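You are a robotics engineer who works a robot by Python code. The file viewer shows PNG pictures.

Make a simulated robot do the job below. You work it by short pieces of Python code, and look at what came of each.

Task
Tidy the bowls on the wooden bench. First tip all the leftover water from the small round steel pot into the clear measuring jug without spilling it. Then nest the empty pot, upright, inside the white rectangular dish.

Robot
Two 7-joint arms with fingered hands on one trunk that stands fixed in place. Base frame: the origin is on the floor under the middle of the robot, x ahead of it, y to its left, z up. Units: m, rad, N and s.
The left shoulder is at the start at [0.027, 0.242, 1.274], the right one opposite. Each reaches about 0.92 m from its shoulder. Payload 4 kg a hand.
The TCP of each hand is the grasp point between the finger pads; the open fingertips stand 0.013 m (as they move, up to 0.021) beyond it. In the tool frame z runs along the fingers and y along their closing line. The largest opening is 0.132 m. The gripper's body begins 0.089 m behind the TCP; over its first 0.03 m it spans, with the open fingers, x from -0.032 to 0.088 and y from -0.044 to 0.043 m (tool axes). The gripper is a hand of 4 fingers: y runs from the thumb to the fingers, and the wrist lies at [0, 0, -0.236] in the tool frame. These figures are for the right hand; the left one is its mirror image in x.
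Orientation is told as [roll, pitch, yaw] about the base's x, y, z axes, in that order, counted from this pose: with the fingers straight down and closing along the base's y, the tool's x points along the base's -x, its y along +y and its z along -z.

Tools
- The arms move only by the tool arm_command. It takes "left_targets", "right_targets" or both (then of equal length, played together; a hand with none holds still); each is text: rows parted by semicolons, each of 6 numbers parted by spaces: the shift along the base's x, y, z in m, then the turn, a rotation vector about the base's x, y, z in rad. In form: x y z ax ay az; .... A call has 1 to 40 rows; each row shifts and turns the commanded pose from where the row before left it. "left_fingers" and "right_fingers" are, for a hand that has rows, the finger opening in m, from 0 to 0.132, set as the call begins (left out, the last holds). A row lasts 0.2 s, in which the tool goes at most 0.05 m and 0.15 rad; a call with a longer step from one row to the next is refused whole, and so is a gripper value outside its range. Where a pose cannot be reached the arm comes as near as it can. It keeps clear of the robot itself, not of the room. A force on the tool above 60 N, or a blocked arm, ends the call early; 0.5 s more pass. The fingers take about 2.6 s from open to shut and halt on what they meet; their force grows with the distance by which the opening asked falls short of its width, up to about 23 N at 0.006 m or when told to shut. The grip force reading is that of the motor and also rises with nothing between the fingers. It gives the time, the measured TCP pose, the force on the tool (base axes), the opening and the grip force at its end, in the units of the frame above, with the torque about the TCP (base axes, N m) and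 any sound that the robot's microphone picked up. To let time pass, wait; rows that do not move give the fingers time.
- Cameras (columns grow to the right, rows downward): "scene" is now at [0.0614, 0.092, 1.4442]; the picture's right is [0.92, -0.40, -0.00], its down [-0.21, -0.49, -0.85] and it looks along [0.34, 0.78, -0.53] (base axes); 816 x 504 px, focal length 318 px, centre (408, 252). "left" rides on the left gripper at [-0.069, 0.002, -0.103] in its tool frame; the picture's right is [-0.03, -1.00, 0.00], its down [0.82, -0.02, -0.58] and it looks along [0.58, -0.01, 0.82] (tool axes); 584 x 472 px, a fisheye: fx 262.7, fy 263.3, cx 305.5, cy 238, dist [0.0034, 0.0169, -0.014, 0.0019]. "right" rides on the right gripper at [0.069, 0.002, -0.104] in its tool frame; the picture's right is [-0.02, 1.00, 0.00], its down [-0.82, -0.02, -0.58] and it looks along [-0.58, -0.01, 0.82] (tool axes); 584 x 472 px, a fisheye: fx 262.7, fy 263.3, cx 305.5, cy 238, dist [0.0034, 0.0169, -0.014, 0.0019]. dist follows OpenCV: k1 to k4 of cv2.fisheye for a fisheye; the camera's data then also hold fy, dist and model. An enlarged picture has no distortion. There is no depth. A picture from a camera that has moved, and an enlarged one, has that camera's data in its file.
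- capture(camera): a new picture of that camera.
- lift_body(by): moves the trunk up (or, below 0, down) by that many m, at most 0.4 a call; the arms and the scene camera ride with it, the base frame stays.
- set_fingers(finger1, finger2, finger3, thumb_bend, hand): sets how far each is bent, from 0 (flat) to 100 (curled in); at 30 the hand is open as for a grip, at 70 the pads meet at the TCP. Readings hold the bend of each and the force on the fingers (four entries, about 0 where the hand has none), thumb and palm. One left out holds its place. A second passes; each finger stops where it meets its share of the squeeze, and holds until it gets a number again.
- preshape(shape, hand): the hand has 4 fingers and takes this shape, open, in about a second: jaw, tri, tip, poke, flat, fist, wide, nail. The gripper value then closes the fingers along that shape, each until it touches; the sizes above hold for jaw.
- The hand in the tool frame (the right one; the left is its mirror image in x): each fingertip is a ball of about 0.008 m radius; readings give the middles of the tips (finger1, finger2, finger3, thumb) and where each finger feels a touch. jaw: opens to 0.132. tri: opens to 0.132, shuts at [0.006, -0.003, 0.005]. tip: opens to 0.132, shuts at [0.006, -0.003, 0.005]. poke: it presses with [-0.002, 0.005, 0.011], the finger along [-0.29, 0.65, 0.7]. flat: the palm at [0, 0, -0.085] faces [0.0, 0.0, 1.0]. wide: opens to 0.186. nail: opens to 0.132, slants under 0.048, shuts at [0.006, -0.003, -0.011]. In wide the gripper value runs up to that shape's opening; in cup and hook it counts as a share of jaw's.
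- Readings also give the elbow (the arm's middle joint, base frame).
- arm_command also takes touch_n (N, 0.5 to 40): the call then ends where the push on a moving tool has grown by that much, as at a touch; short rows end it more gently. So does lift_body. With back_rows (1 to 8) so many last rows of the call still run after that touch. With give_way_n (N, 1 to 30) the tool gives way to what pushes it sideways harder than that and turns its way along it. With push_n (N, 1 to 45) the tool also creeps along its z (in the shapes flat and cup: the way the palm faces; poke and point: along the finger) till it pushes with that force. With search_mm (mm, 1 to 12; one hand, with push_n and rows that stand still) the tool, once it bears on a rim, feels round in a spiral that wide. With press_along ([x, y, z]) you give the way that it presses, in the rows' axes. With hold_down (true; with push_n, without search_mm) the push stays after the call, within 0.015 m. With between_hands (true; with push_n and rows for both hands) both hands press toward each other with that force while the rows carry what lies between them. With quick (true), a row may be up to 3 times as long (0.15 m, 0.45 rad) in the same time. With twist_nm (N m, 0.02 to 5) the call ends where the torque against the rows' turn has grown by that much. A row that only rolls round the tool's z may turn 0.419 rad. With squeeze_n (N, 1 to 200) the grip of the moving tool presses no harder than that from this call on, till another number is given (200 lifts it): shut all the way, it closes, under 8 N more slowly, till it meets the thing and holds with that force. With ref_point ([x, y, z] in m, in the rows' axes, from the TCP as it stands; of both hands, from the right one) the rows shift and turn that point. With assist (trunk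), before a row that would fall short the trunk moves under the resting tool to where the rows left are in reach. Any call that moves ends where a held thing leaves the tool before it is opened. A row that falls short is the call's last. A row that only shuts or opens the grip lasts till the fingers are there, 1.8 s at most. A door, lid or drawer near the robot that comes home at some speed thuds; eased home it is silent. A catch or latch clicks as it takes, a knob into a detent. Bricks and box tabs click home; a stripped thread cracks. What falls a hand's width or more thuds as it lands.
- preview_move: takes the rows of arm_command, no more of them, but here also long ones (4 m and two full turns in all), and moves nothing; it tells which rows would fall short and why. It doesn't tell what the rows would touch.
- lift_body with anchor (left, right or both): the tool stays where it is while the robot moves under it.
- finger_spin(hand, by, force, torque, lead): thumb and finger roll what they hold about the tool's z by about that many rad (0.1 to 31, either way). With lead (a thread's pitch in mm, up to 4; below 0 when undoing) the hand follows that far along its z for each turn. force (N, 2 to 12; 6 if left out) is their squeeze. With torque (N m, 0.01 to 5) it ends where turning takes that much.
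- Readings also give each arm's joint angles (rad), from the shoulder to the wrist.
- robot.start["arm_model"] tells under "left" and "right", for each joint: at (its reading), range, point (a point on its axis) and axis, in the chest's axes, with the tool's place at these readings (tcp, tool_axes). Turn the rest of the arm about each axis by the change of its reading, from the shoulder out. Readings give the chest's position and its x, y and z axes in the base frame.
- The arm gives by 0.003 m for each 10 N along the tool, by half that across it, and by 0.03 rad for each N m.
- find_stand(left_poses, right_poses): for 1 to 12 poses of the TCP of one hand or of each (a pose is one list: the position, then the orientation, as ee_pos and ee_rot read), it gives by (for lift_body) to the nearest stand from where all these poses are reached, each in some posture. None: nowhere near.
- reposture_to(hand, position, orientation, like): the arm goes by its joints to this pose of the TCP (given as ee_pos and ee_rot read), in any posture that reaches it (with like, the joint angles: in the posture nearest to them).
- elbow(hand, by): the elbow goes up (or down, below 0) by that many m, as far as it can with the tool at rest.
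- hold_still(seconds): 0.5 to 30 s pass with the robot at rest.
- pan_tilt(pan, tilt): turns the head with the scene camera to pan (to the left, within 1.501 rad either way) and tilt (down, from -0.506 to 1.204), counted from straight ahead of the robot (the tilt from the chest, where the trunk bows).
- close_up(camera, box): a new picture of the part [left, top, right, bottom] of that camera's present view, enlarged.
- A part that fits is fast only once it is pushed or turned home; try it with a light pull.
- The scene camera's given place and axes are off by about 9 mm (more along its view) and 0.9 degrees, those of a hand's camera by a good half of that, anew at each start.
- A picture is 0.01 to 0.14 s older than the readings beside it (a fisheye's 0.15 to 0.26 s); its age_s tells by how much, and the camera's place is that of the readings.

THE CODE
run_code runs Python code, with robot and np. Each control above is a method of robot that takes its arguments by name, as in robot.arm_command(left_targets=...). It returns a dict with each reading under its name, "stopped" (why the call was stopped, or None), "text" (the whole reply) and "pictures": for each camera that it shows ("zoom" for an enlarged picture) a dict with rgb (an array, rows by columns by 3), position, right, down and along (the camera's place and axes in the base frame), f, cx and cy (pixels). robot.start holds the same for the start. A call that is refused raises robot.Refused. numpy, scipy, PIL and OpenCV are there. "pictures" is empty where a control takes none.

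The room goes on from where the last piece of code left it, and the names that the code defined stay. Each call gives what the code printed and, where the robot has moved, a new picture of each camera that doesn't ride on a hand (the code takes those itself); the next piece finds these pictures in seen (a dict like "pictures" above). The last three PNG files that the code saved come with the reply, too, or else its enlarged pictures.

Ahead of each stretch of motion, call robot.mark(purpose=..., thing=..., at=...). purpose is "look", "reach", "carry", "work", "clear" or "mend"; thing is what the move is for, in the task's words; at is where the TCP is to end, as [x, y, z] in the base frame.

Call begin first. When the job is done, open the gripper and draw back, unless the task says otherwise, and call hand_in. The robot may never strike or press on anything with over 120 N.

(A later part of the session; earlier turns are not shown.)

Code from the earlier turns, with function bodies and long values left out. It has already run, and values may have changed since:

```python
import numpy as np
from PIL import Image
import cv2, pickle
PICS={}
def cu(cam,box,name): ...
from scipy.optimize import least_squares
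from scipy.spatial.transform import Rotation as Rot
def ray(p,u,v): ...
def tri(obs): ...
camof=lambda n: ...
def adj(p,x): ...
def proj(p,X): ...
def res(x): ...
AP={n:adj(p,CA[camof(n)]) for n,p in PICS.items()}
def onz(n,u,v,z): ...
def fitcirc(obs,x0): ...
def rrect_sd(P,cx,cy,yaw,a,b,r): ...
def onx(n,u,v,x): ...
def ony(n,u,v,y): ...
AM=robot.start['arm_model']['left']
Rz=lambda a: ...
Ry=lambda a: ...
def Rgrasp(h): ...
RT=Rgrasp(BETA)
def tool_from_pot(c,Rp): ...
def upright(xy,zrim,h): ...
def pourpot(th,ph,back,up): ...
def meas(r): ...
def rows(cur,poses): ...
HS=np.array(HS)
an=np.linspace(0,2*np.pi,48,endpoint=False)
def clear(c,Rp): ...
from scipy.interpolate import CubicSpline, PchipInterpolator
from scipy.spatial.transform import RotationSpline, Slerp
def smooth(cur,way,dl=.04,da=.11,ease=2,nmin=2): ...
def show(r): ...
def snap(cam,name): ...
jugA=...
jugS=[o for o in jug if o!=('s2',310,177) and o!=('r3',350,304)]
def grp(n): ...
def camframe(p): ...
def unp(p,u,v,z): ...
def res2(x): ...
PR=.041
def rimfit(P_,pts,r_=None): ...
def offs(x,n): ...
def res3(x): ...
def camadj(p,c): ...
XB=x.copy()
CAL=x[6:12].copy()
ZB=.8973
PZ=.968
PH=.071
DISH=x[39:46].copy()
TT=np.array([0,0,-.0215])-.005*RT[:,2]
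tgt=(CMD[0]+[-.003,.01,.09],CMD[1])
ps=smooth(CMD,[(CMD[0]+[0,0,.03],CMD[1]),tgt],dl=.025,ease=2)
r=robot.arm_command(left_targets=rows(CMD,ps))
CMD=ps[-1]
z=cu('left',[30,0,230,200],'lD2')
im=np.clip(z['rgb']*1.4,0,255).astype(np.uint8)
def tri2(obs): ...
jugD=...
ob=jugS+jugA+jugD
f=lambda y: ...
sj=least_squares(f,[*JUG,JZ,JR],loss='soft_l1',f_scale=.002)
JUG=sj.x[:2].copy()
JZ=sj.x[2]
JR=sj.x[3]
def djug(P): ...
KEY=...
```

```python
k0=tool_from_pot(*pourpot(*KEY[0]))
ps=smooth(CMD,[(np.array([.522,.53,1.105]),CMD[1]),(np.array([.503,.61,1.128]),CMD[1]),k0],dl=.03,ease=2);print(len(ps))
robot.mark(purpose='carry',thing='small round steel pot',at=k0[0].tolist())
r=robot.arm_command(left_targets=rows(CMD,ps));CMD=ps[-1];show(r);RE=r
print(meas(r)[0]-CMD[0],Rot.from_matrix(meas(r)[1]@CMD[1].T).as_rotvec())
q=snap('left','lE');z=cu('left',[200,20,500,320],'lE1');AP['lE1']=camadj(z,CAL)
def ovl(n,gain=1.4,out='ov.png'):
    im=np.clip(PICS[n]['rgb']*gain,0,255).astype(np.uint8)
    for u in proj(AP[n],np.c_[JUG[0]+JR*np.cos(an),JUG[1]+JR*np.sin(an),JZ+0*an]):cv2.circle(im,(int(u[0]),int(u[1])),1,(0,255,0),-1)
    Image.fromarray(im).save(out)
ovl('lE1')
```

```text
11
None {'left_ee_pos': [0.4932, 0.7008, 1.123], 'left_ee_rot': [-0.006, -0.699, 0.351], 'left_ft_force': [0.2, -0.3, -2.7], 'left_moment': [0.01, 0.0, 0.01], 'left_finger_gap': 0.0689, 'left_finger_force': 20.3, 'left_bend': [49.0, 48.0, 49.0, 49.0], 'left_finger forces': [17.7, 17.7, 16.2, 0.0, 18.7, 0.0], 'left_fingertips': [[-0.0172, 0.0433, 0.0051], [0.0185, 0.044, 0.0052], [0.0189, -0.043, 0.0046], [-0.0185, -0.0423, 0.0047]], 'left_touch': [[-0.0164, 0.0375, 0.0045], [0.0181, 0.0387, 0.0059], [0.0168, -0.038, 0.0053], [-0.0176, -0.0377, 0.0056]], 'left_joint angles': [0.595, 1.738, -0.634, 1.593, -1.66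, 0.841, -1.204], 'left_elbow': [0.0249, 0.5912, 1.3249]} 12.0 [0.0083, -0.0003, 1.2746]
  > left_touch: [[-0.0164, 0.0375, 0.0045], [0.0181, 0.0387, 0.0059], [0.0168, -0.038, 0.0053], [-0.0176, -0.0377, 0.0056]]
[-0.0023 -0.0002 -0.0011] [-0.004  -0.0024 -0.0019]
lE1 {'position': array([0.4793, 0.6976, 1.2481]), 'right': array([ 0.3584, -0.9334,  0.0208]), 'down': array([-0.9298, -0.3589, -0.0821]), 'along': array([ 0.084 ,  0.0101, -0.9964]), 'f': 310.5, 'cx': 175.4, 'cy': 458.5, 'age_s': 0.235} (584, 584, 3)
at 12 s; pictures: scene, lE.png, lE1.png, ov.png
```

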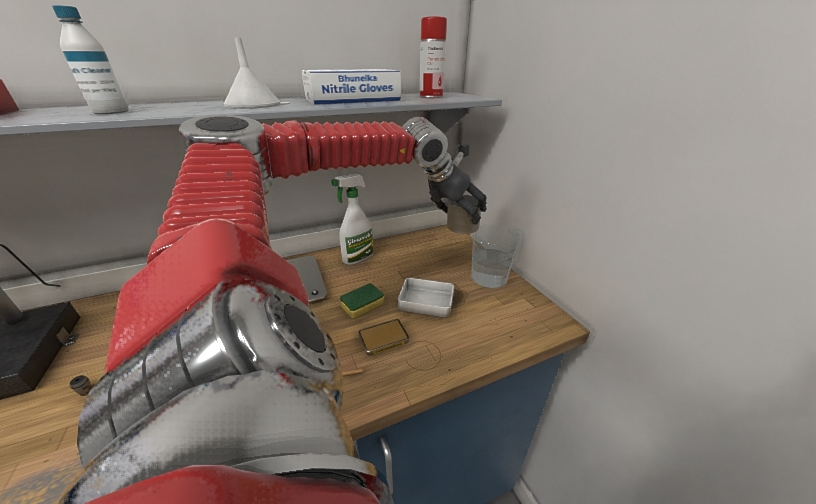

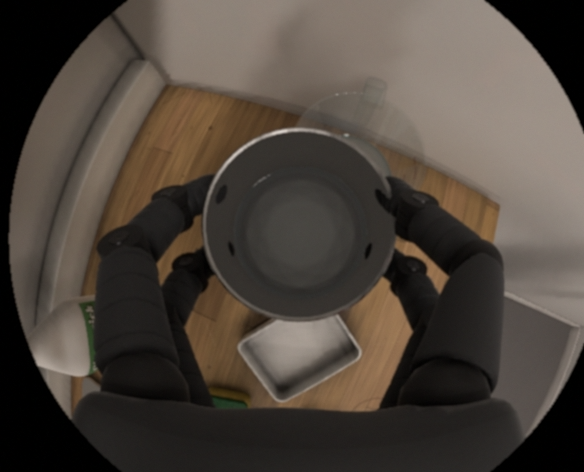

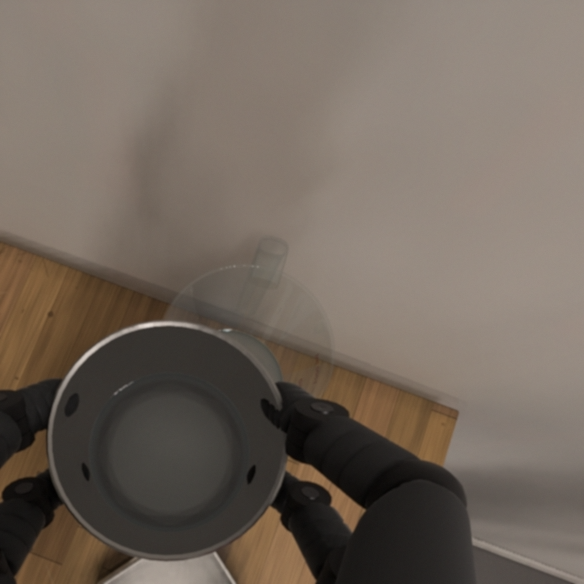

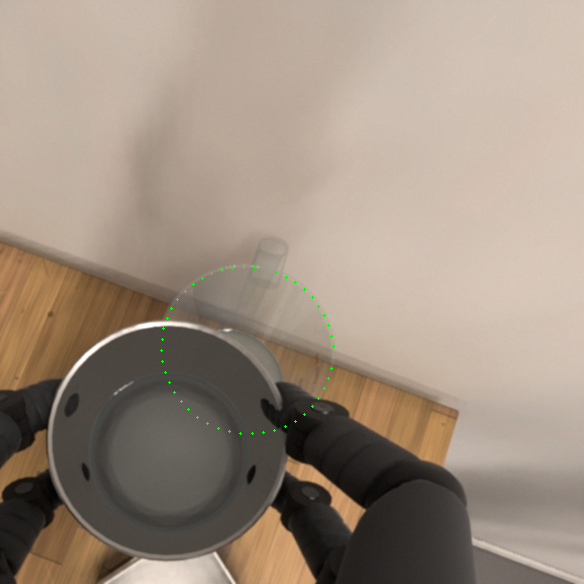

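```python
KA=np.array(KEY,float);kf=PchipInterpolator(KA[:,0],KA[:,1:])
def pp(th):return pourpot(th,*kf(th))
def pt(th):return tool_from_pot(*pp(th))
th1=[2,6,11,16,21,26,31,35,38,40]
th2=[42,45,48.5,52,55.5,59,62.5,66,69.5,73,77,81,85,89.5,94,98.5,103,107,110,112,113]
print(robot.preview_move(left_targets=rows(CMD,[pt(t) for t in th1+th2]))['text'])
ps=[pt(t) for t in th1]
print([round(Rot.from_matrix(b[1]@a[1].T).magnitude(),3) for a,b in zip([CMD]+ps[:-1],ps)])
robot.mark(purpose='work',thing='tip the water from the steel pot into the measuring jug',at=pt(113)[0].tolist())
r=robot.arm_command(left_targets=rows(CMD,ps));CMD=ps[-1];show(r);RF=r
print(meas(r)[0]-CMD[0],Rot.from_matrix(meas(r)[1]@CMD[1].T).as_rotvec())
q=snap('left','lF');AP['lF']=camadj(q,CAL);ovl('lF');cu('scene',[430,160,560,290],'s7');cu('right',[500,130,584,230],'r6')
```

```text
every row is in reach
left fingertips at the last pose, as now bent (base frame): [[0.626, 0.689, 1.123], [0.609, 0.698, 1.153], [0.535, 0.702, 1.107], [0.554, 0.693, 1.077]]
[0.045, 0.089, 0.112, 0.112, 0.112, 0.112, 0.111, 0.088, 0.065, 0.043]
None {'left_ee_pos': [0.5318, 0.7313, 1.114], 'left_ee_rot': [0.38, -0.09, -0.356], 'left_ft_force': [0.5, 0.4, -3.1], 'left_moment': [-0.03, 0.0, 0.01], 'left_finger_gap': 0.0689, 'left_finger_force': 19.7, 'left_bend': [49.0, 49.0, 49.0, 49.0], 'left_finger forces': [17.1, 17.5, 16.2, 0.1, 19.1, 0.1], 'left_fingertips': [[-0.0172, 0.0433, 0.0051], [0.0182, 0.0428, 0.0047], [0.0192, -0.0416, 0.0052], [-0.0185, -0.0423, 0.0047]], 'left_touch': [[-0.0172, 0.0381, 0.0038], [0.018, 0.0385, 0.0059], [0.0175, -0.0379, 0.006], [-0.0181, -0.0385, 0.0048]], 'left_joint angles': [1.166, 1.138, -0.627, 1.073, -2.278, 1.651, -2.204], 'left_elbow': [0.1852, 0.5558, 1.2292]} 14.5 [0.0086, -0.0003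, 1.2746]
  > left_touch: [[-0.0172, 0.0381, 0.0038], [0.018, 0.0385, 0.0059], [0.0175, -0.0379, 0.006], [-0.0181, -0.0385, 0.0048]]
[-0.0021 -0.     -0.0019] [ 0.0005 -0.0011 -0.0007]
s7 {'position': array([0.0618, 0.0923, 1.4452]), 'right': array([ 0.9157, -0.4018, -0.0008]), 'down': array([-0.2142, -0.4866, -0.847 ]), 'along': array([ 0.3399,  0.7758, -0.5316]), 'f': 1232.3, 'cx': 70.7, 'cy': 356.7, 'age_s': 0.02} (504, 816, 3)
r6 {'position': array([0.4018, 0.0311, 1.4331]), 'right': array([ 0.0234,  0.9997, -0.    ]), 'down': array([ 0.8167, -0.0191,  0.5767]), 'along': array([ 0.5766, -0.0136, -0.817 ]), 'f': 277.1, 'cx': -10.5, 'cy': 594.2, 'age_s': 0.208} (584, 584, 3)
at 15 s; pictures: scene, ov.png, s7.png, r6.png
```

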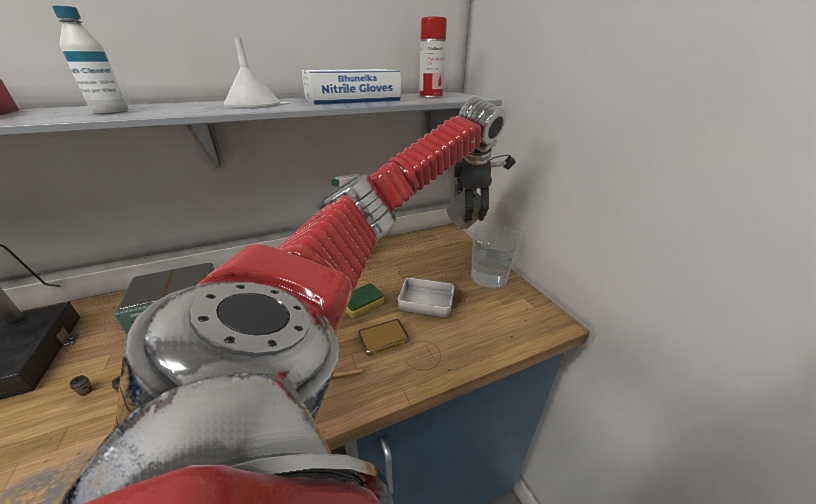

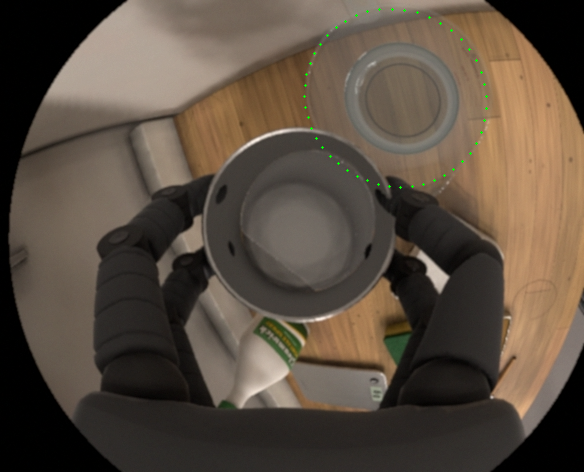

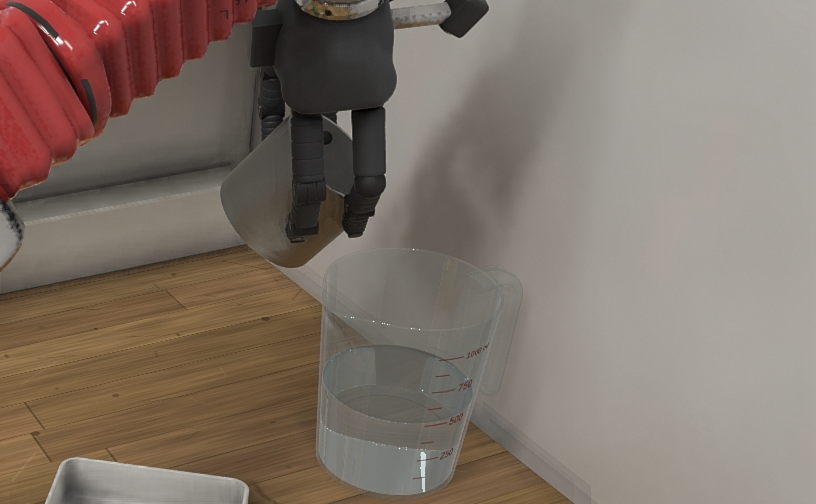

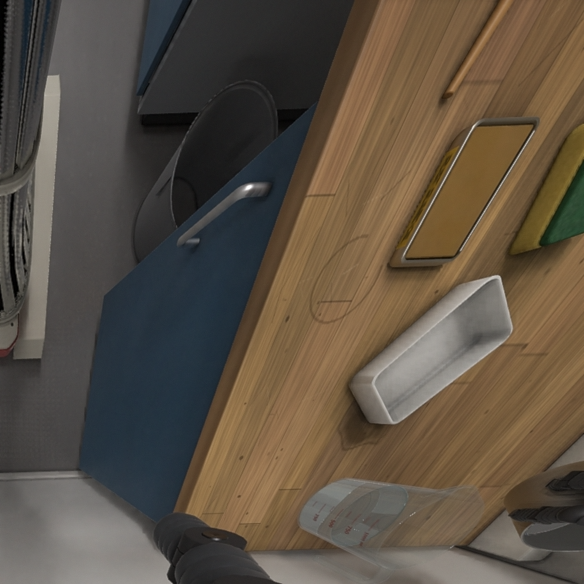

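```python
def fk(q,r_):
    Rm=np.eye(3);t=np.zeros(3);pts=[]
    for i in range(7):
        a=np.array(AM['axis'][i]);p=np.array(AM['point'][i]);pts.append(Rm@p+t)
        S=Rot.from_rotvec(a/np.linalg.norm(a)*(q[i]-AM['at'][i])).as_matrix()
        t=t+Rm@(p-S@p);Rm=Rm@S
    C=np.array(r_['chest axes']).T;c=np.array(r_['chest position'])
    return c+C@(Rm@np.array(AM['tcp'])+t),C@Rm@np.array(AM['tool_axes']).T,[c+C@p for p in pts]
q=np.array(RF['left_joint angles']);print(fk(q,RF)[0],meas(RF)[0])
lo,hi=np.array(AM['range']).T
for th in range(45,116,10):
    T=pt(min(th,113));q0=q.copy()
    def f(q):
        p,R,_=fk(q,RF);return np.r_[(p-T[0])*100,Rot.from_matrix(R@T[1].T).as_rotvec()*30,(q-q0)*.1]
    q=least_squares(f,q0,bounds=(lo+.05,hi-.05)).x;print(th,q.round(2),np.abs(f(q)[:6]).max().round(3),fk(q,RF)[2][3].round(3))
```

```text
[0.5309 0.7295 1.1175] [0.5318 0.7313 1.114 ]
45 [ 1.2   1.1  -0.68  1.03 -2.34  1.65 -2.28] 0.0 [0.201 0.548 1.229]
55 [ 1.23  1.07 -0.76  1.04 -2.45  1.64 -2.38] 0.0 [0.213 0.541 1.228]
65 [ 1.23  1.05 -0.84  1.09 -2.55  1.64 -2.44] 0.0 [0.219 0.537 1.224]
75 [ 1.22  1.04 -0.92  1.15 -2.66  1.64 -2.47] 0.0 [0.221 0.534 1.219]
85 [ 1.2   1.04 -1.    1.22 -2.78  1.64 -2.48] 0.0 [0.22  0.533 1.212]
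95 [ 1.31  1.06 -1.27  1.28 -2.81  1.63 -2.41] 0.0 [0.221 0.536 1.227]
105 [ 1.5   1.05 -1.67  1.32 -2.81  1.62 -2.3 ] 0.0 [0.228 0.534 1.252]
115 [ 1.64  1.01 -1.97  1.35 -2.81  1.63 -2.2 ] 0.0 [0.24  0.527 1.271]
at 15 s; pictures: none, as the robot has not moved
```

```python
ps=[pt(t) for t in th2]+[pt(113)]*6
robot.mark(purpose='work',thing='tip the water from the steel pot into the measuring jug',at=pt(113)[0].tolist())
r=robot.arm_command(left_targets=rows(CMD,ps));CMD=ps[-1];show(r);RG=r
print(meas(r)[0]-CMD[0],Rot.from_matrix(meas(r)[1]@CMD[1].T).as_rotvec())
q=snap('left','lG');cu('left',[190,60,450,330],'lG1');cu('scene',[430,180,570,320],'s8')
```

```text
None {'left_ee_pos': [0.5804, 0.6906, 1.1151], 'left_ee_rot': [1.229, 0.977, -0.461], 'left_ft_force': [0.6, 0.0, -1.7], 'left_mean force': [-0.09, -0.04, -1.29], 'left_moment': [-0.06, -0.04, 0.0], 'left_finger_gap': 0.0684, 'left_finger_force': 20.3, 'left_bend': [49.0, 49.0, 49.0, 49.0], 'left_finger forces': [17.3, 19.1, 17.5, 0.1, 20.0, 0.0], 'left_fingertips': [[-0.0177, 0.0427, 0.005], [0.0182, 0.0428, 0.0047], [0.0181, -0.0436, 0.0051], [-0.0172, -0.042, 0.006]], 'left_touch': [[-0.0175, 0.038, 0.0041], [0.0188, 0.0394, 0.0045], [0.0173, -0.0377, 0.0057], [-0.0173, -0.0378, 0.0043]], 'left_joint angles': [1.552, 1.033, -1.841, 1.356, -2.875, 1.649, -2.244], 'left_elbow': [0.2356, 0.5295, 1.2571]} 21.4 [0.0077, -0.0003, 1.2755]
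  > left_touch: [[-0.0175, 0.038, 0.0041], [0.0188, 0.0394, 0.0045], [0.0173, -0.0377, 0.0057], [-0.0173, -0.0378, 0.0043]]
[-0.0015 -0.0005 -0.0017] [-0.0021  0.0011  0.0008]
lG1 {'position': array([0.598 , 0.5741, 1.0776]), 'right': array([-0.837 ,  0.0428, -0.5454]), 'down': array([-0.523 , -0.3552,  0.7748]), 'along': array([-0.1606,  0.9338,  0.3197]), 'f': 442.9, 'cx': 252.3, 'cy': 403.5, 'age_s': 0.257} (584, 584, 3)
s8 {'position': array([0.0615, 0.0921, 1.4473]), 'right': array([ 0.9157, -0.4018, -0.0008]), 'down': array([-0.2142, -0.4864, -0.847 ]), 'along': array([ 0.3399,  0.7759, -0.5315]), 'f': 1144.2, 'cx': 76.8, 'cy': 259.2, 'age_s': 0.029} (504, 816, 3)
at 21 s; pictures: scene, lG.png, lG1.png, s8.png
```

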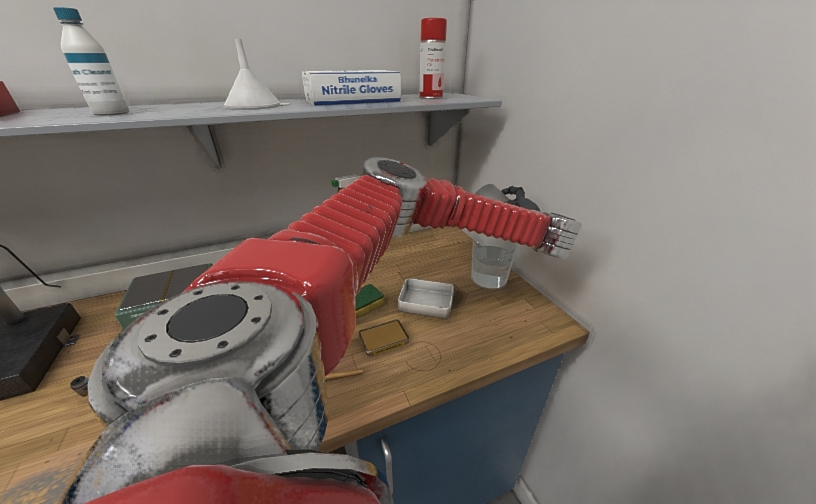

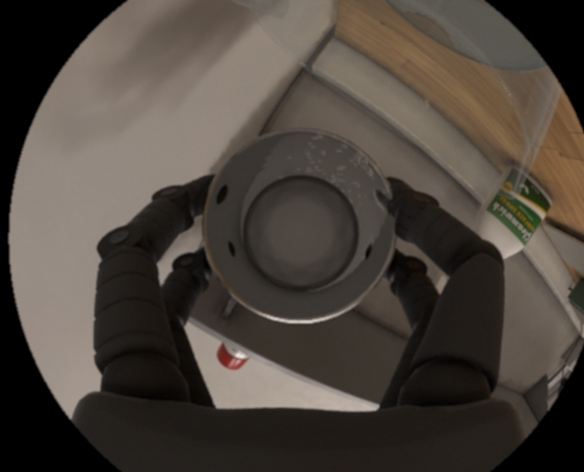

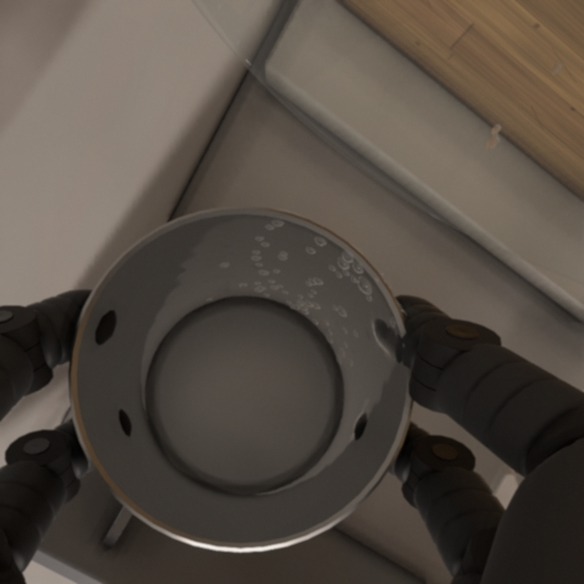

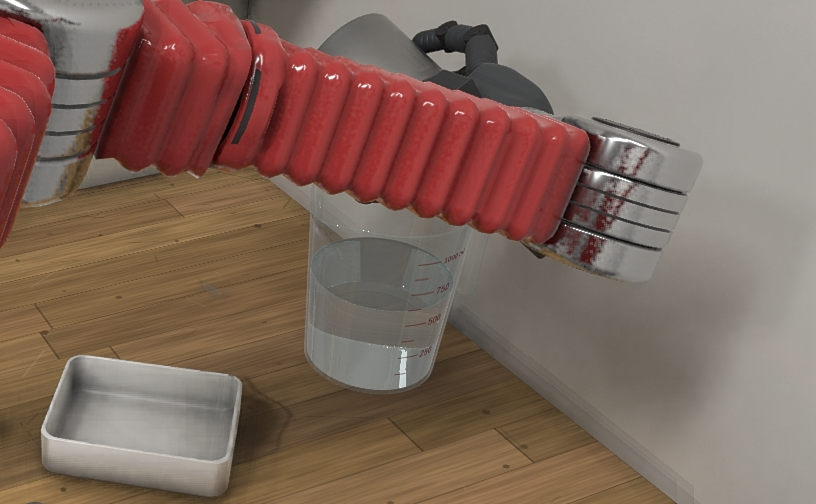

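```python
z=cu('scene',[425,245,475,285],'s9')
a=PICS['s7'];b=PICS['s8']
X=unp(b,210,290,ZB);print(X)
ims=[]
for n in('z0','s7','s8'):
    u=proj(PICS[n],X)[0].astype(int);h=int(PICS[n]['f']*.04);ims.append(cv2.resize(PICS[n]['rgb'][u[1]-h:u[1]+h,u[0]-h:u[0]+h],(400,400),interpolation=cv2.INTER_CUBIC))
Image.fromarray(np.hstack(ims)).save('ov.png')
cu('left',[330,0,560,170],'lG2')
```

```text
s9 {'position': array([0.0615, 0.0921, 1.4473]), 'right': array([ 0.9157, -0.4018, -0.0008]), 'down': array([-0.2142, -0.4864, -0.847 ]), 'along': array([ 0.3399,  0.7759, -0.5315]), 'f': 4004.8, 'cx': -121.2, 'cy': 88.2, 'age_s': 0.029} (504, 816, 3)
[0.4987 0.8025 0.8973]
lG2 {'position': array([0.598 , 0.5741, 1.0776]), 'right': array([-0.837 ,  0.0428, -0.5454]), 'down': array([-0.523 , -0.3552,  0.7748]), 'along': array([-0.1606,  0.9338,  0.3197]), 'f': 285.0, 'cx': -27.4, 'cy': 611.0, 'age_s': 0.257} (584, 584, 3)
at 21 s; pictures: s9.png, ov.png, lG2.png
```

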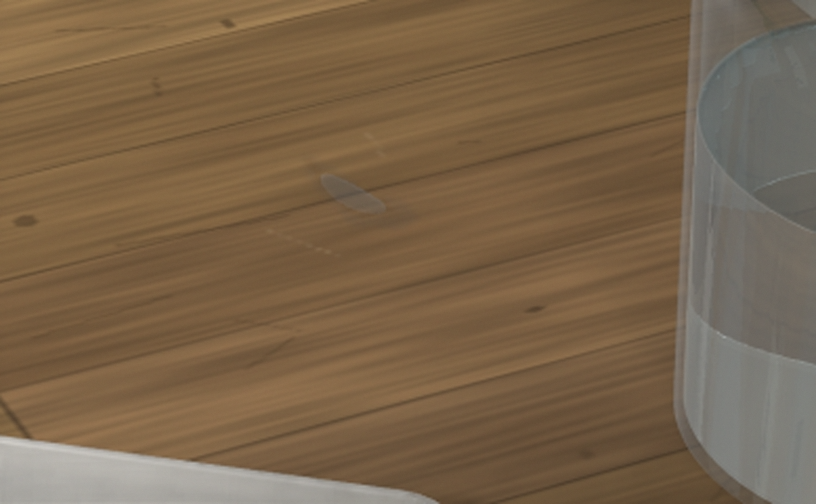

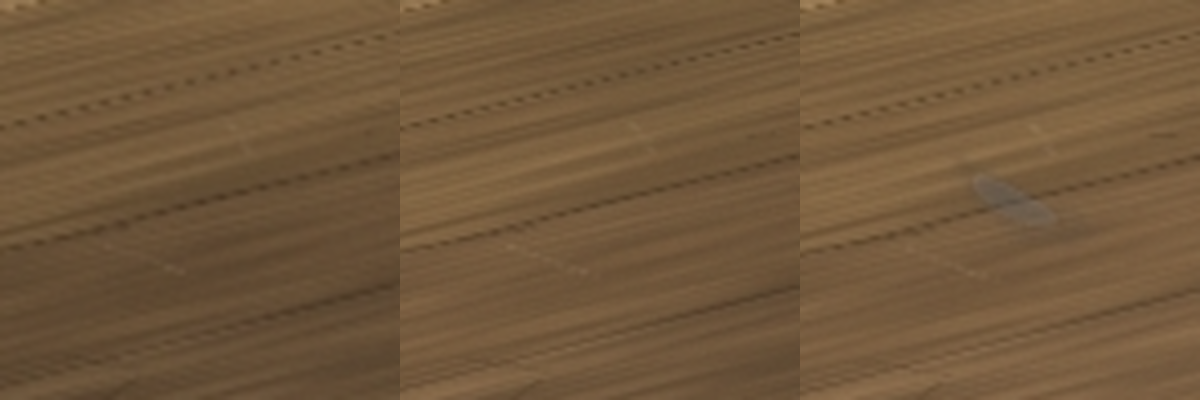

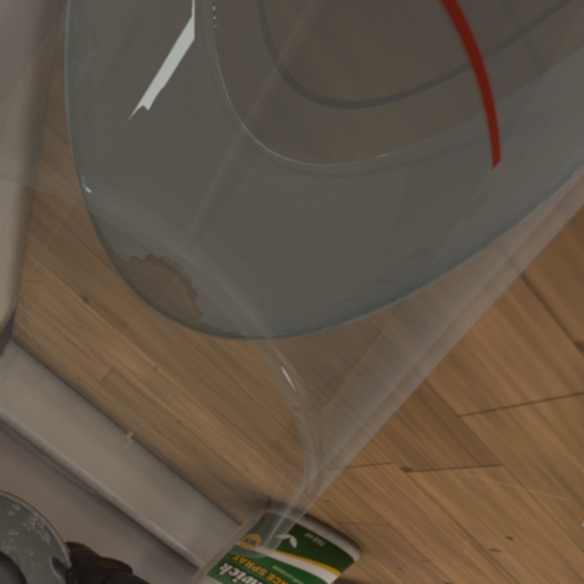

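```python
DC=DISH[1:3].copy();HD=np.degrees(DISH[3])+90;print(DC,HD)
hover=upright(DC,PZ+.055,HD)
way=[pt(t) for t in(100,85,70,55,42)]+[tool_from_pot(np.array([.512,.727,1.150]),Rz(-33)@Ry(25)),tool_from_pot(np.array([.452,.70,1.135]),Rz(-10)@Ry(8)),upright([.392,.663],1.08,HD-6),hover]
ps=smooth(CMD,way,dl=.035,da=.12,ease=2);print(len(ps))
def pot_from_tool(t,R):
    Rp=R@RT.T;return t-Rp@TT,Rp
for p_ in ps[::2]:print(clear(*pot_from_tool(*p_)))
pv=robot.preview_move(left_targets=rows(CMD,ps))['text'];print(pv)
```

```text
[0.374  0.6549] 53.896314202329464
26
('pot-jug 0.040 hand-jug 0.022 wall 0.030 wrist', array([0.543, 0.467, 1.168]), np.float64(0.572))
('pot-jug 0.031 hand-jug 0.021 wall 0.031 wrist', array([0.546, 0.489, 1.206]), np.float64(0.579))
('pot-jug 0.022 hand-jug 0.017 wall 0.031 wrist', array([0.546, 0.524, 1.246]), np.float64(0.592))
('pot-jug 0.017 hand-jug 0.017 wall 0.033 wrist', array([0.542, 0.562, 1.279]), np.float64(0.606))
('pot-jug 0.015 hand-jug 0.020 wall 0.041 wrist', array([0.529, 0.601, 1.305]), np.float64(0.618))
('pot-jug 0.013 hand-jug 0.029 wall 0.055 wrist', array([0.508, 0.635, 1.322]), np.float64(0.623))
('pot-jug 0.016 hand-jug 0.039 wall 0.077 wrist', array([0.479, 0.66 , 1.337]), np.float64(0.619))
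('pot-jug 0.030 hand-jug 0.058 wall 0.113 wrist', array([0.437, 0.677, 1.352]), np.float64(0.603))
('pot-jug 0.037 hand-jug 0.061 wall 0.144 wrist', array([0.395, 0.669, 1.343]), np.float64(0.568))
('pot-jug 0.038 hand-jug 0.066 wall 0.177 wrist', array([0.351, 0.642, 1.323]), np.float64(0.517))
('pot-jug 0.049 hand-jug 0.068 wall 0.201 wrist', array([0.312, 0.602, 1.294]), np.float64(0.46))
('pot-jug 0.077 hand-jug 0.074 wall 0.227 wrist', array([0.29 , 0.552, 1.249]), np.float64(0.407))
('pot-jug 0.097 hand-jug 0.087 wall 0.242 wrist', array([0.283, 0.532, 1.199]), np.float64(0.394))
every row is in reach
left fingertips at the last pose, as now bent (base frame): [[0.346, 0.69, 1.012], [0.329, 0.669, 0.989], [0.398, 0.618, 0.989], [0.414, 0.641, 1.012]]
at 21 s; pictures: scene
```

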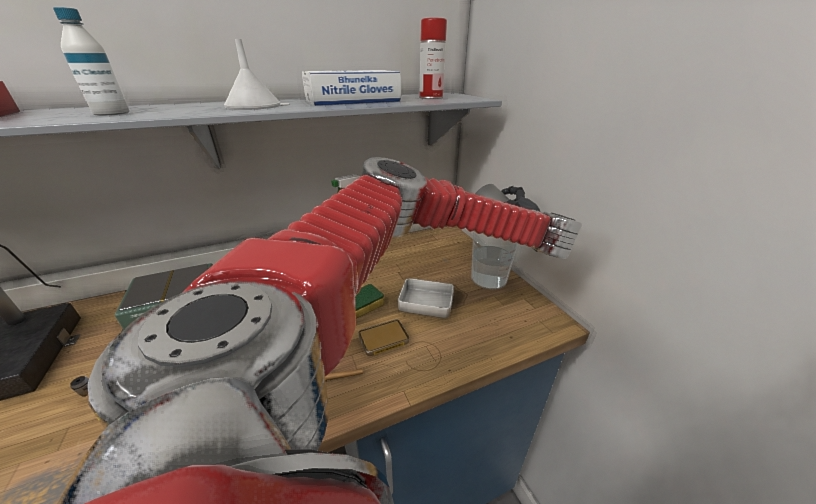

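```python
robot.mark(purpose='carry',thing='empty steel pot into the white rectangular dish',at=upright(DC,PZ+.003,HD)[0].tolist())
r=robot.arm_command(left_targets=rows(CMD,ps));CMD=ps[-1];show(r);RH=r
print(meas(r)[0]-CMD[0],Rot.from_matrix(meas(r)[1]@CMD[1].T).as_rotvec())
q=snap('left','lH');z=cu('left',[170,100,440,350],'lH1');AP['lH1']=camadj(z,CAL)
def dishpts(ds,inset=0):
    z_,cx,cy,yw,a,b,rr=ds;P=[]
    for (sx,sy),a0 in(((1,1),0),((-1,1),90),((-1,-1),180),((1,-1),270)):
        for t in np.radians(np.linspace(a0,a0+90,5)):P.append([sx*(a-rr)+(rr-inset)*np.cos(t),sy*(b-rr)+(rr-inset)*np.sin(t)])
    P=np.array(P+P[:1]);Q=np.vstack([np.linspace(p,q_,max(2,int(np.linalg.norm(p-q_)/.005))) for p,q_ in zip(P[:-1],P[1:])])
    return np.c_[Q,np.zeros(len(Q))]@Rz(np.degrees(yw)).T+[cx,cy,z_]
im=np.clip(z['rgb']*1.3,0,255).astype(np.uint8)
for u in proj(AP['lH1'],dishpts(DISH)):cv2.circle(im,(int(u[0]),int(u[1])),1,(0,255,0),-1)
c,Rp=pot_from_tool(*meas(r));print(c,Rp[:,2])
for u in proj(AP['lH1'],c+np.c_[PR*np.cos(an),PR*np.sin(an),0*an]@Rp.T):cv2.circle(im,(int(u[0]),int(u[1])),1,(255,0,0),-1)
Image.fromarray(im).save('ov.png')
cu('scene',[380,220,540,330],'s10')
```

```text
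None {'left_ee_pos': [0.3708, 0.6512, 1.0056], 'left_ee_rot': [-0.003, -0.693, 0.943], 'left_ft_force': [-0.5, -0.5, -1.1], 'left_moment': [0.03, 0.01, 0.05], 'left_finger_gap': 0.0684, 'left_finger_force': 20.4, 'left_bend': [49.0, 49.0, 49.0, 49.0], 'left_finger forces': [17.3, 19.2, 17.5, 0.0, 19.3, 0.1], 'left_fingertips': [[-0.0177, 0.0427, 0.005], [0.0182, 0.0428, 0.0047], [0.0185, -0.0418, 0.0059], [-0.0172, -0.042, 0.006]], 'left_touch': [[-0.0173, 0.0379, 0.004], [0.0182, 0.0398, 0.0045], [0.0167, -0.0382, 0.0063], [-0.0184, -0.0376, 0.0041]], 'left_joint angles': [1.389, 1.82, -1.644, 2.107, -2.389, 1.154, -0.08], 'left_elbow': [-0.0292, 0.5943, 1.2758]} 27.1 [0.0079, 0.0009, 1.2671]
  > left_touch: [[-0.0173, 0.0379, 0.004], [0.0182, 0.0398, 0.0045], [0.0167, -0.0382, 0.0063], [-0.0184, -0.0376, 0.0041]]
[-0.0013 -0.0011  0.0003] [-0.0055  0.0012  0.0004]
lH1 {'position': array([0.36  , 0.6418, 1.1296]), 'right': array([ 0.8194, -0.573 ,  0.0188]), 'down': array([-0.5703, -0.818 , -0.0755]), 'along': array([ 0.0586,  0.0511, -0.997 ]), 'f': 465.5, 'cx': 293.1, 'cy': 324.5, 'age_s': 0.233} (584, 584, 3)
[0.3727 0.6539 1.0233] [0.0012 0.0055 1.    ]
s10 {'position': array([0.062 , 0.0921, 1.4389]), 'right': array([ 0.9157, -0.4018, -0.0006]), 'down': array([-0.214 , -0.4864, -0.8471]), 'along': array([ 0.3401,  0.7759, -0.5314]), 'f': 1456.3, 'cx': 169.7, 'cy': 146.6, 'age_s': 0.039} (504, 816, 3)
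at 27 s; pictures: scene, lH1.png, ov.png, s10.png
```

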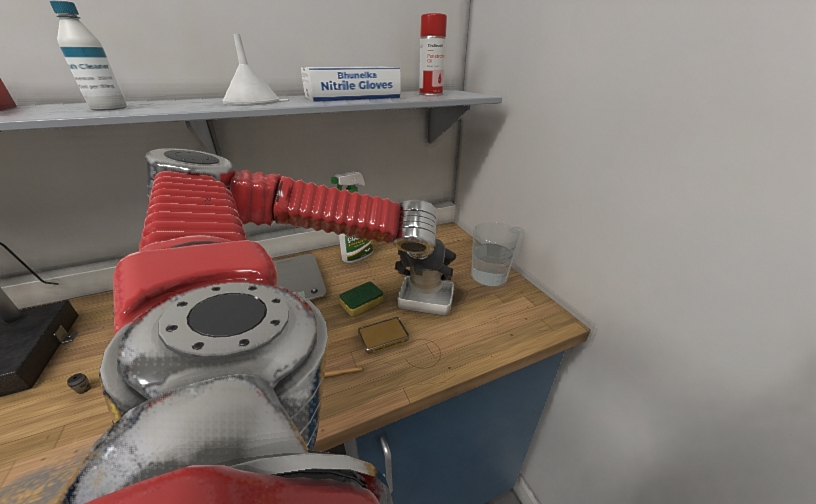

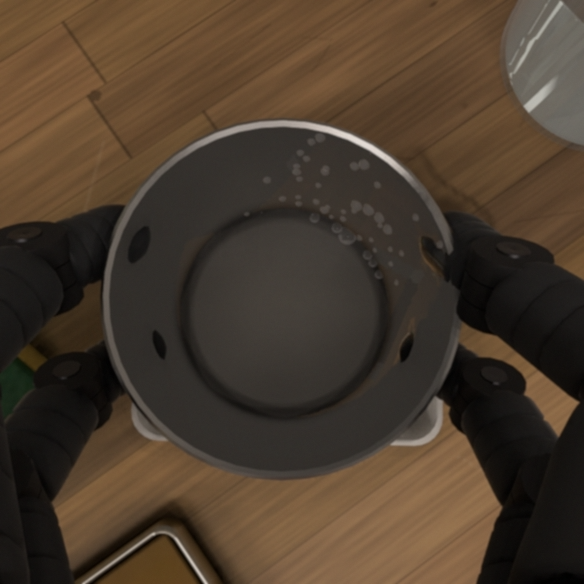

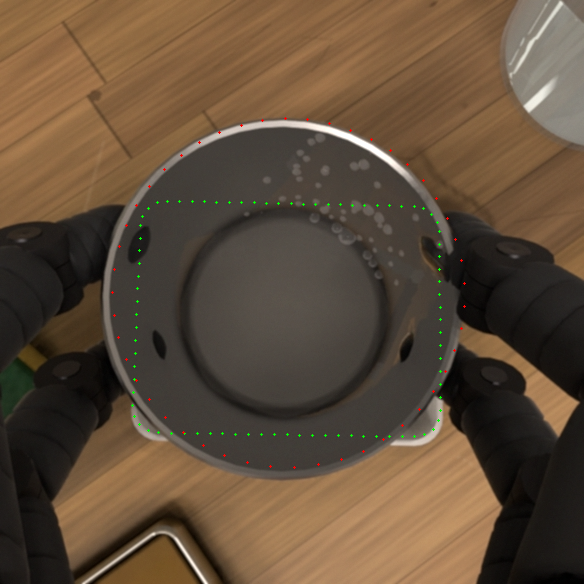

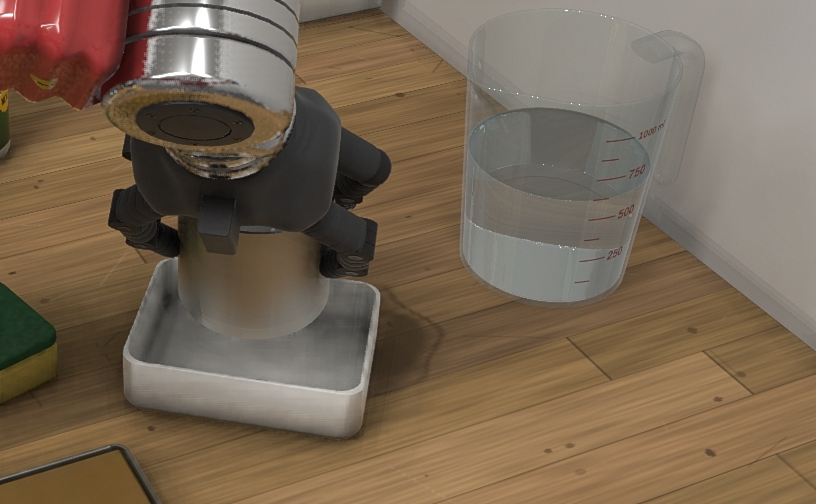

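```python
z=cu('left',[190,100,430,330],'lH2')
f_=lambda n:np.clip(PICS[n]['rgb']*2.0,0,255).astype(np.uint8)
Image.fromarray(np.hstack([f_('lC1'),f_('lH2')])).save('ov.png')
z=cu('left',[200,270,400,330],'lH3');AP['lH3']=camadj(z,CAL)
```

```text
lH2 {'position': array([0.36  , 0.6418, 1.1296]), 'right': array([ 0.8194, -0.573 ,  0.0188]), 'down': array([-0.5703, -0.818 , -0.0755]), 'along': array([ 0.0586,  0.0511, -0.997 ]), 'f': 535.6, 'cx': 279.0, 'cy': 354.7, 'age_s': 0.233} (584, 584, 3)
lH3 {'position': array([0.36  , 0.6418, 1.1296]), 'right': array([ 0.8194, -0.573 ,  0.0188]), 'down': array([-0.5703, -0.818 , -0.0755]), 'along': array([ 0.0586,  0.0511, -0.997 ]), 'f': 698.9, 'cx': 309.5, 'cy': 114.5, 'age_s': 0.233} (584, 584, 3)
at 27 s; pictures: lH2.png, ov.png, lH3.png
```

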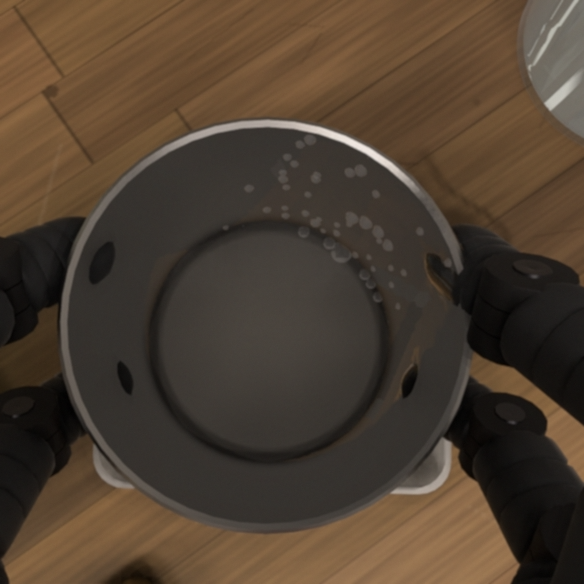

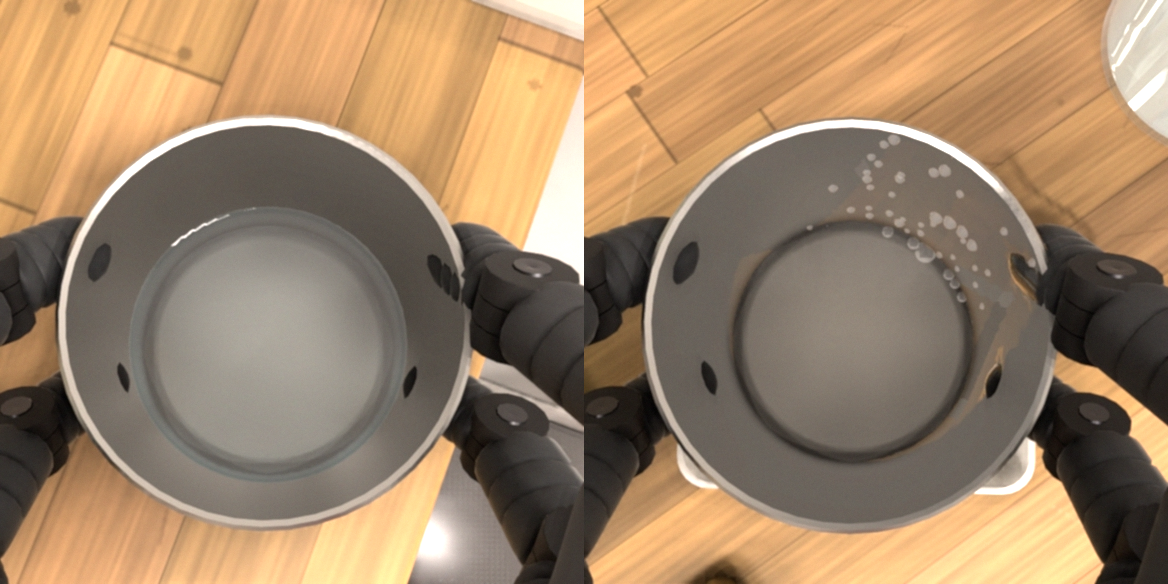

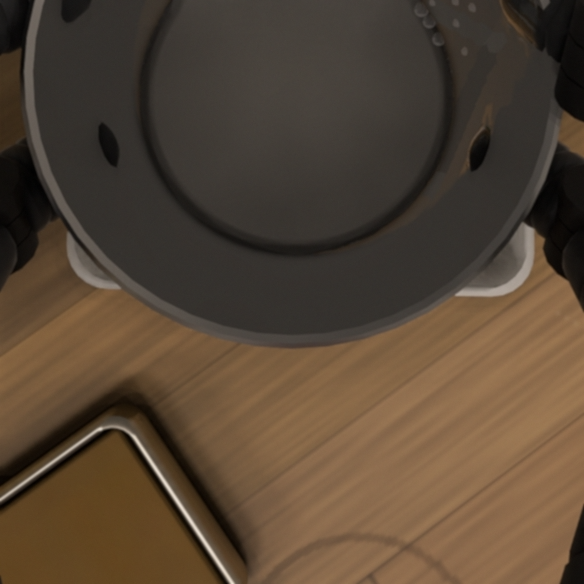

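```python
AP['lH2']=camadj(PICS['lH2'],CAL)
rimp=[(270,119),(180,139),(110,193),(70,265),(59,325),(75,400),(125,473),(200,521),(270,533),(345,517),(415,468),(458,395),(430,200),(360,142)]
botp=[(268,220),(205,238),(165,280),(148,340),(165,403),(210,447),(268,462),(328,446),(372,402),(388,340)]
def f(y):
    Rp=Rot.from_rotvec([y[3],y[4],0]).as_matrix();n=Rp[:,2];out=[]
    for pts,c,rad in((rimp,y[:3],PR),(botp,y[:3]-.068*n,y[5])):
        for u,v in pts:
            o,d=ray(AP['lH2'],u,v);X=o+d*((c-o)@n)/(d@n);out.append(np.linalg.norm(X-c)-rad)
    return out
sp=least_squares(f,[.373,.654,1.023,0,0,.039]);y=sp.x;print(y,np.abs(f(y)).max())
RP=Rot.from_rotvec([y[3],y[4],0]).as_matrix();print('axis',RP[:,2],'base',y[:3]-PH*RP[:,2])
dp=[('lH3',67,245),('lH3',80,279),('lH3',110,289),('lH3',470,296),('lH3',500,295),('lH3',525,280),('lH3',534,245)]
f2=lambda w:[rrect_sd(unp(AP[n],u,v,DISH[0]),w[0],w[1],w[2],*DISH[4:]) for n,u,v in dp]
sd=least_squares(f2,DISH[1:4]);print(sd.x,np.round(f2(sd.x),4))
```

```text
[ 0.37    0.6526  1.025   0.0456 -0.03    0.0393] 0.00046885142307186156
axis [-0.0299 -0.0456  0.9985] base [0.3721 0.6558 0.9541]
[ 0.3721  0.652  -0.6328] [ 0.0006  0.0002 -0.0002  0.0001 -0.0001  0.0001  0.0007]
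at 27 s; pictures: none, as the robot has not moved
```

```python
DC=sd.x[:2].copy()
t,R=meas(RH);base=y[:3]-PH*RP[:,2];Cr=RP.T
def place(zb_):
    nb=np.r_[DC,zb_];tt=nb+Cr@(t-base)
    return (tt+(CMD[0]-t),Cr@CMD[1])
half=(place(.949)[0]*.5+CMD[0]*.5,Slerp([0,1],Rot.from_matrix([CMD[1],place(.949)[1]]))(.5).as_matrix())
ps=[half,place(.945)]+[place(z_) for z_ in(.935,.925,.915,.908,.904,.901,.899,.897,.895)]
robot.mark(purpose='carry',thing='empty steel pot into the white rectangular dish',at=place(.9005)[0].tolist())
r=robot.arm_command(left_targets=rows(CMD,ps),touch_n=3);show(r);RI=r
t2,R2=meas(r);print('base',t2+R2@R.T@(base-t), R2@R.T@RP[:,2])
print(t2+np.array(r['left_fingertips'])@R2.T)
cu('scene',[385,245,475,325],'s11');cu('left',[170,100,440,350],'lI1');cu('right',[515,60,584,150],'r7')
```

```text
stopped in row 9 (left hand): the force on the tool changed by as much as was asked; the commanded pose now lies on the row's line, as far along as the tool got {'left_ee_pos': [0.3697, 0.6499, 0.9561], 'left_ee_rot': [-0.006, -0.641, 0.944], 'left_ft_force': [0.4, 0.0, 0.2], 'left_moment': [-0.04, -0.02, 0.04], 'left_finger_gap': 0.0685, 'left_finger_force': 20.3, 'left_bend': [49.0, 49.0, 49.0, 49.0], 'left_finger forces': [17.4, 19.4, 17.7, 0.0, 19.4, 0.0], 'left_fingertips': [[-0.0177, 0.0427, 0.005], [0.0182, 0.0428, 0.0047], [0.0185, -0.0418, 0.0059], [-0.0172, -0.042, 0.006]], 'left_touch': [[-0.0179, 0.0379, 0.0048], [0.0181, 0.039, 0.0055], [0.0171, -0.0381, 0.0067], [-0.0175, -0.0385, 0.0044]], 'left_joint angles': [1.323, 1.763, -1.71, 2.037, -2.419, 1.059, -0.01], 'left_elbow': [-0.0059, 0.5956, 1.2765]} 30.2 [0.0078, 0.0007, 1.2671]
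  > left_touch: [[-0.0179, 0.0379, 0.0048], [0.0181, 0.039, 0.0055], [0.0171, -0.0381, 0.0067], [-0.0175, -0.0385, 0.0044]]
  > stopped in row 9 (left hand): the force on the tool changed by as much as was asked; the commanded pose now lies on the row's line, as far along as the tool got
base [0.3696 0.6523 0.9044] [-0.0014 -0.0021  1.    ]
[[0.3453 0.689  0.9625]
 [0.3282 0.6656 0.9412]
 [0.3969 0.6161 0.9405]
 [0.4138 0.6392 0.9618]]
s11 {'position': array([0.0619, 0.0919, 1.4389]), 'right': array([ 0.9157, -0.4018, -0.0006]), 'down': array([-0.2139, -0.4863, -0.8472]), 'along': array([ 0.3401,  0.776 , -0.5312]), 'f': 2002.4, 'cx': 269.4, 'cy': 44.1, 'age_s': 0.016} (504, 816, 3)
lI1 {'position': array([0.3652, 0.6455, 1.0786]), 'right': array([ 0.8195, -0.5726,  0.0207]), 'down': array([-0.5721, -0.8197, -0.0258]), 'along': array([ 0.0318,  0.0093, -0.9995]), 'f': 465.5, 'cx': 293.1, 'cy': 324.5, 'age_s': 0.244} (584, 584, 3)
r7 {'position': array([0.4013, 0.0307, 1.4332]), 'right': array([0.0234, 0.9997, 0.0002]), 'down': array([ 0.8165, -0.0192,  0.577 ]), 'along': array([ 0.5769, -0.0133, -0.8168]), 'f': 344.2, 'cx': -154.4, 'cy': 738.1, 'age_s': 0.204} (584, 584, 3)
at 30 s; pictures: scene, s11.png, lI1.png, r7.png
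```

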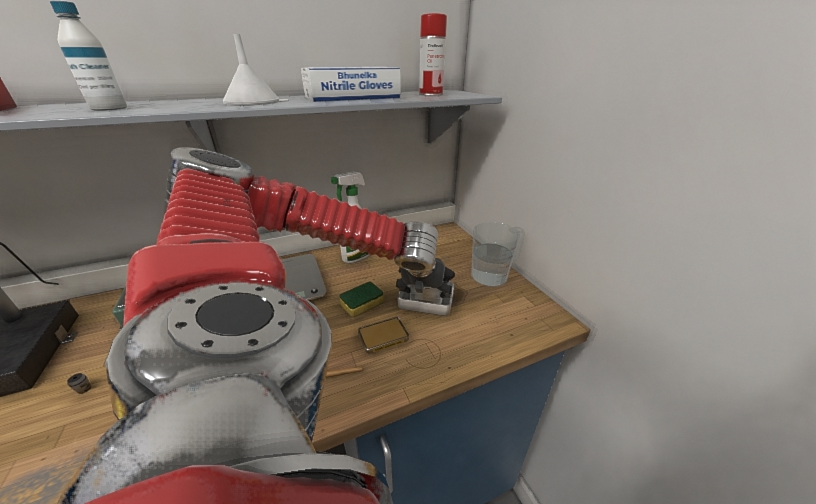

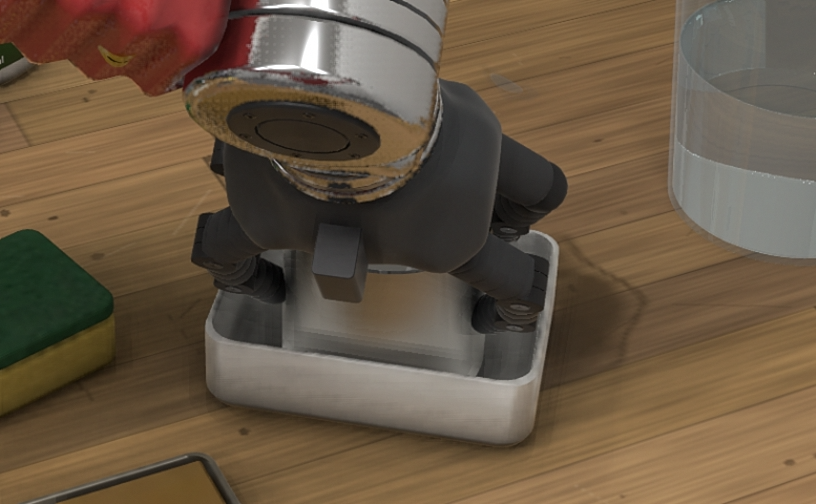

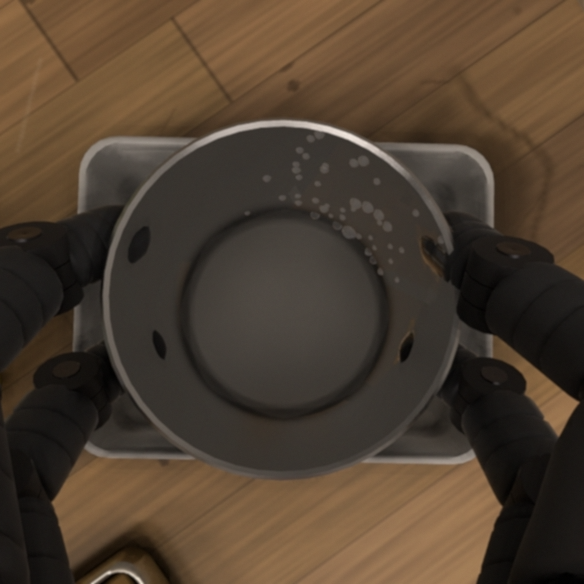

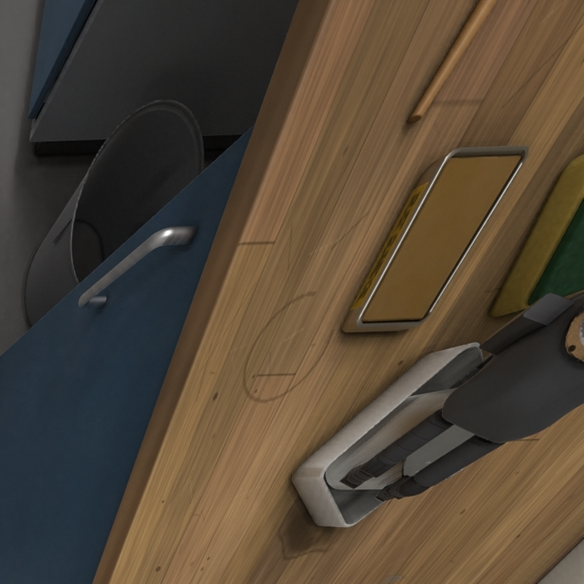

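```python
t,R=meas(RI);end=(t+np.array([-.05,-.075,.17]),R)
robot.mark(purpose='clear',thing='empty steel pot in the white rectangular dish',at=end[0].tolist())
r=robot.arm_command(left_targets='0 0 0 0 0 0',left_fingers=.098);show(r)
if r['stopped'] is None and r['left_finger_gap']>.09:
    ps=smooth((t,R),[(t+np.array([-.005,-.007,.04]),R),end],dl=.035,ease=2)
    r=robot.arm_command(left_targets=rows((t,R),ps));show(r)
snap('left','lJ');cu('scene',[380,215,540,330],'s12');cu('left',[120,20,460,300],'lJ1')
```

```text
None {'left_ee_pos': [0.3696, 0.6504, 0.9559], 'left_ee_rot': [-0.008, -0.643, 0.945], 'left_ft_force': [-1.9, -0.7, 0.7], 'left_mean force': [-0.36, -0.1, 0.85], 'left_moment': [-0.03, -0.02, -0.01], 'left_finger_gap': 0.096, 'left_finger_force': 0.0, 'left_bend': [41.0, 42.0, 42.0, 41.0], 'left_finger forces': [0.1, 2.5, 2.8, 0.0, 0.0, 0.1], 'left_fingertips': [[-0.0177, 0.0565, 0.0047], [0.0175, 0.0551, 0.006], [0.018, -0.0549, 0.0061], [-0.0184, -0.0566, 0.0049]], 'left_touch': [None, [0.0227, 0.0617, 0.007], [0.0236, -0.0619, 0.0074], None], 'left_joint angles': [1.321, 1.763, -1.712, 2.037, -2.421, 1.056, -0.01], 'left_elbow': [-0.0121, 0.5938, 1.2763]} 32.3 [0.0077, 0.0007, 1.2671]
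  > left_touch: [-, [0.0227, 0.0617, 0.007], [0.0236, -0.0619, 0.0074], -]
None {'left_ee_pos': [0.3212, 0.5763, 1.1236], 'left_ee_rot': [-0.005, -0.642, 0.944], 'left_ft_force': [0.2, -0.1, -0.8], 'left_moment': [-0.01, -0.02, 0.02], 'left_finger_gap': 0.099, 'left_finger_force': 0.0, 'left_bend': [41.0, 40.0, 40.0, 40.0], 'left_finger forces': [0.0, 0.0, 0.1, 0.0, 0.0, 0.0], 'left_fingertips': [[-0.0177, 0.0565, 0.0047], [0.0179, 0.0569, 0.0052], [0.0177, -0.0571, 0.0046], [-0.0184, -0.0566, 0.0049]], 'left_joint angles': [1.47, 1.932, -1.3, 2.393, -2.065, 1.527, -0.164], 'left_elbow': [-0.0672, 0.5831, 1.2891]} 34.5 [0.0079, 0.0009, 1.2667]
s12 {'position': array([0.0621, 0.0921, 1.4385]), 'right': array([ 0.9157, -0.4018, -0.0006]), 'down': array([-0.2139, -0.4864, -0.8471]), 'along': array([ 0.3401,  0.7759, -0.5314]), 'f': 1393.0, 'cx': 180.1, 'cy': 162.2, 'age_s': 0.032} (504, 816, 3)
lJ1 {'position': array([0.3154, 0.5723, 1.248 ]), 'right': array([ 0.8194, -0.573 ,  0.0193]), 'down': array([-0.5724, -0.8195, -0.0272]), 'along': array([ 0.0315,  0.0112, -0.9995]), 'f': 274.4, 'cx': 332.4, 'cy': 447.1, 'age_s': 0.259} (584, 584, 3)
at 34 s; pictures: scene, lJ.png, s12.png, lJ1.png
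```

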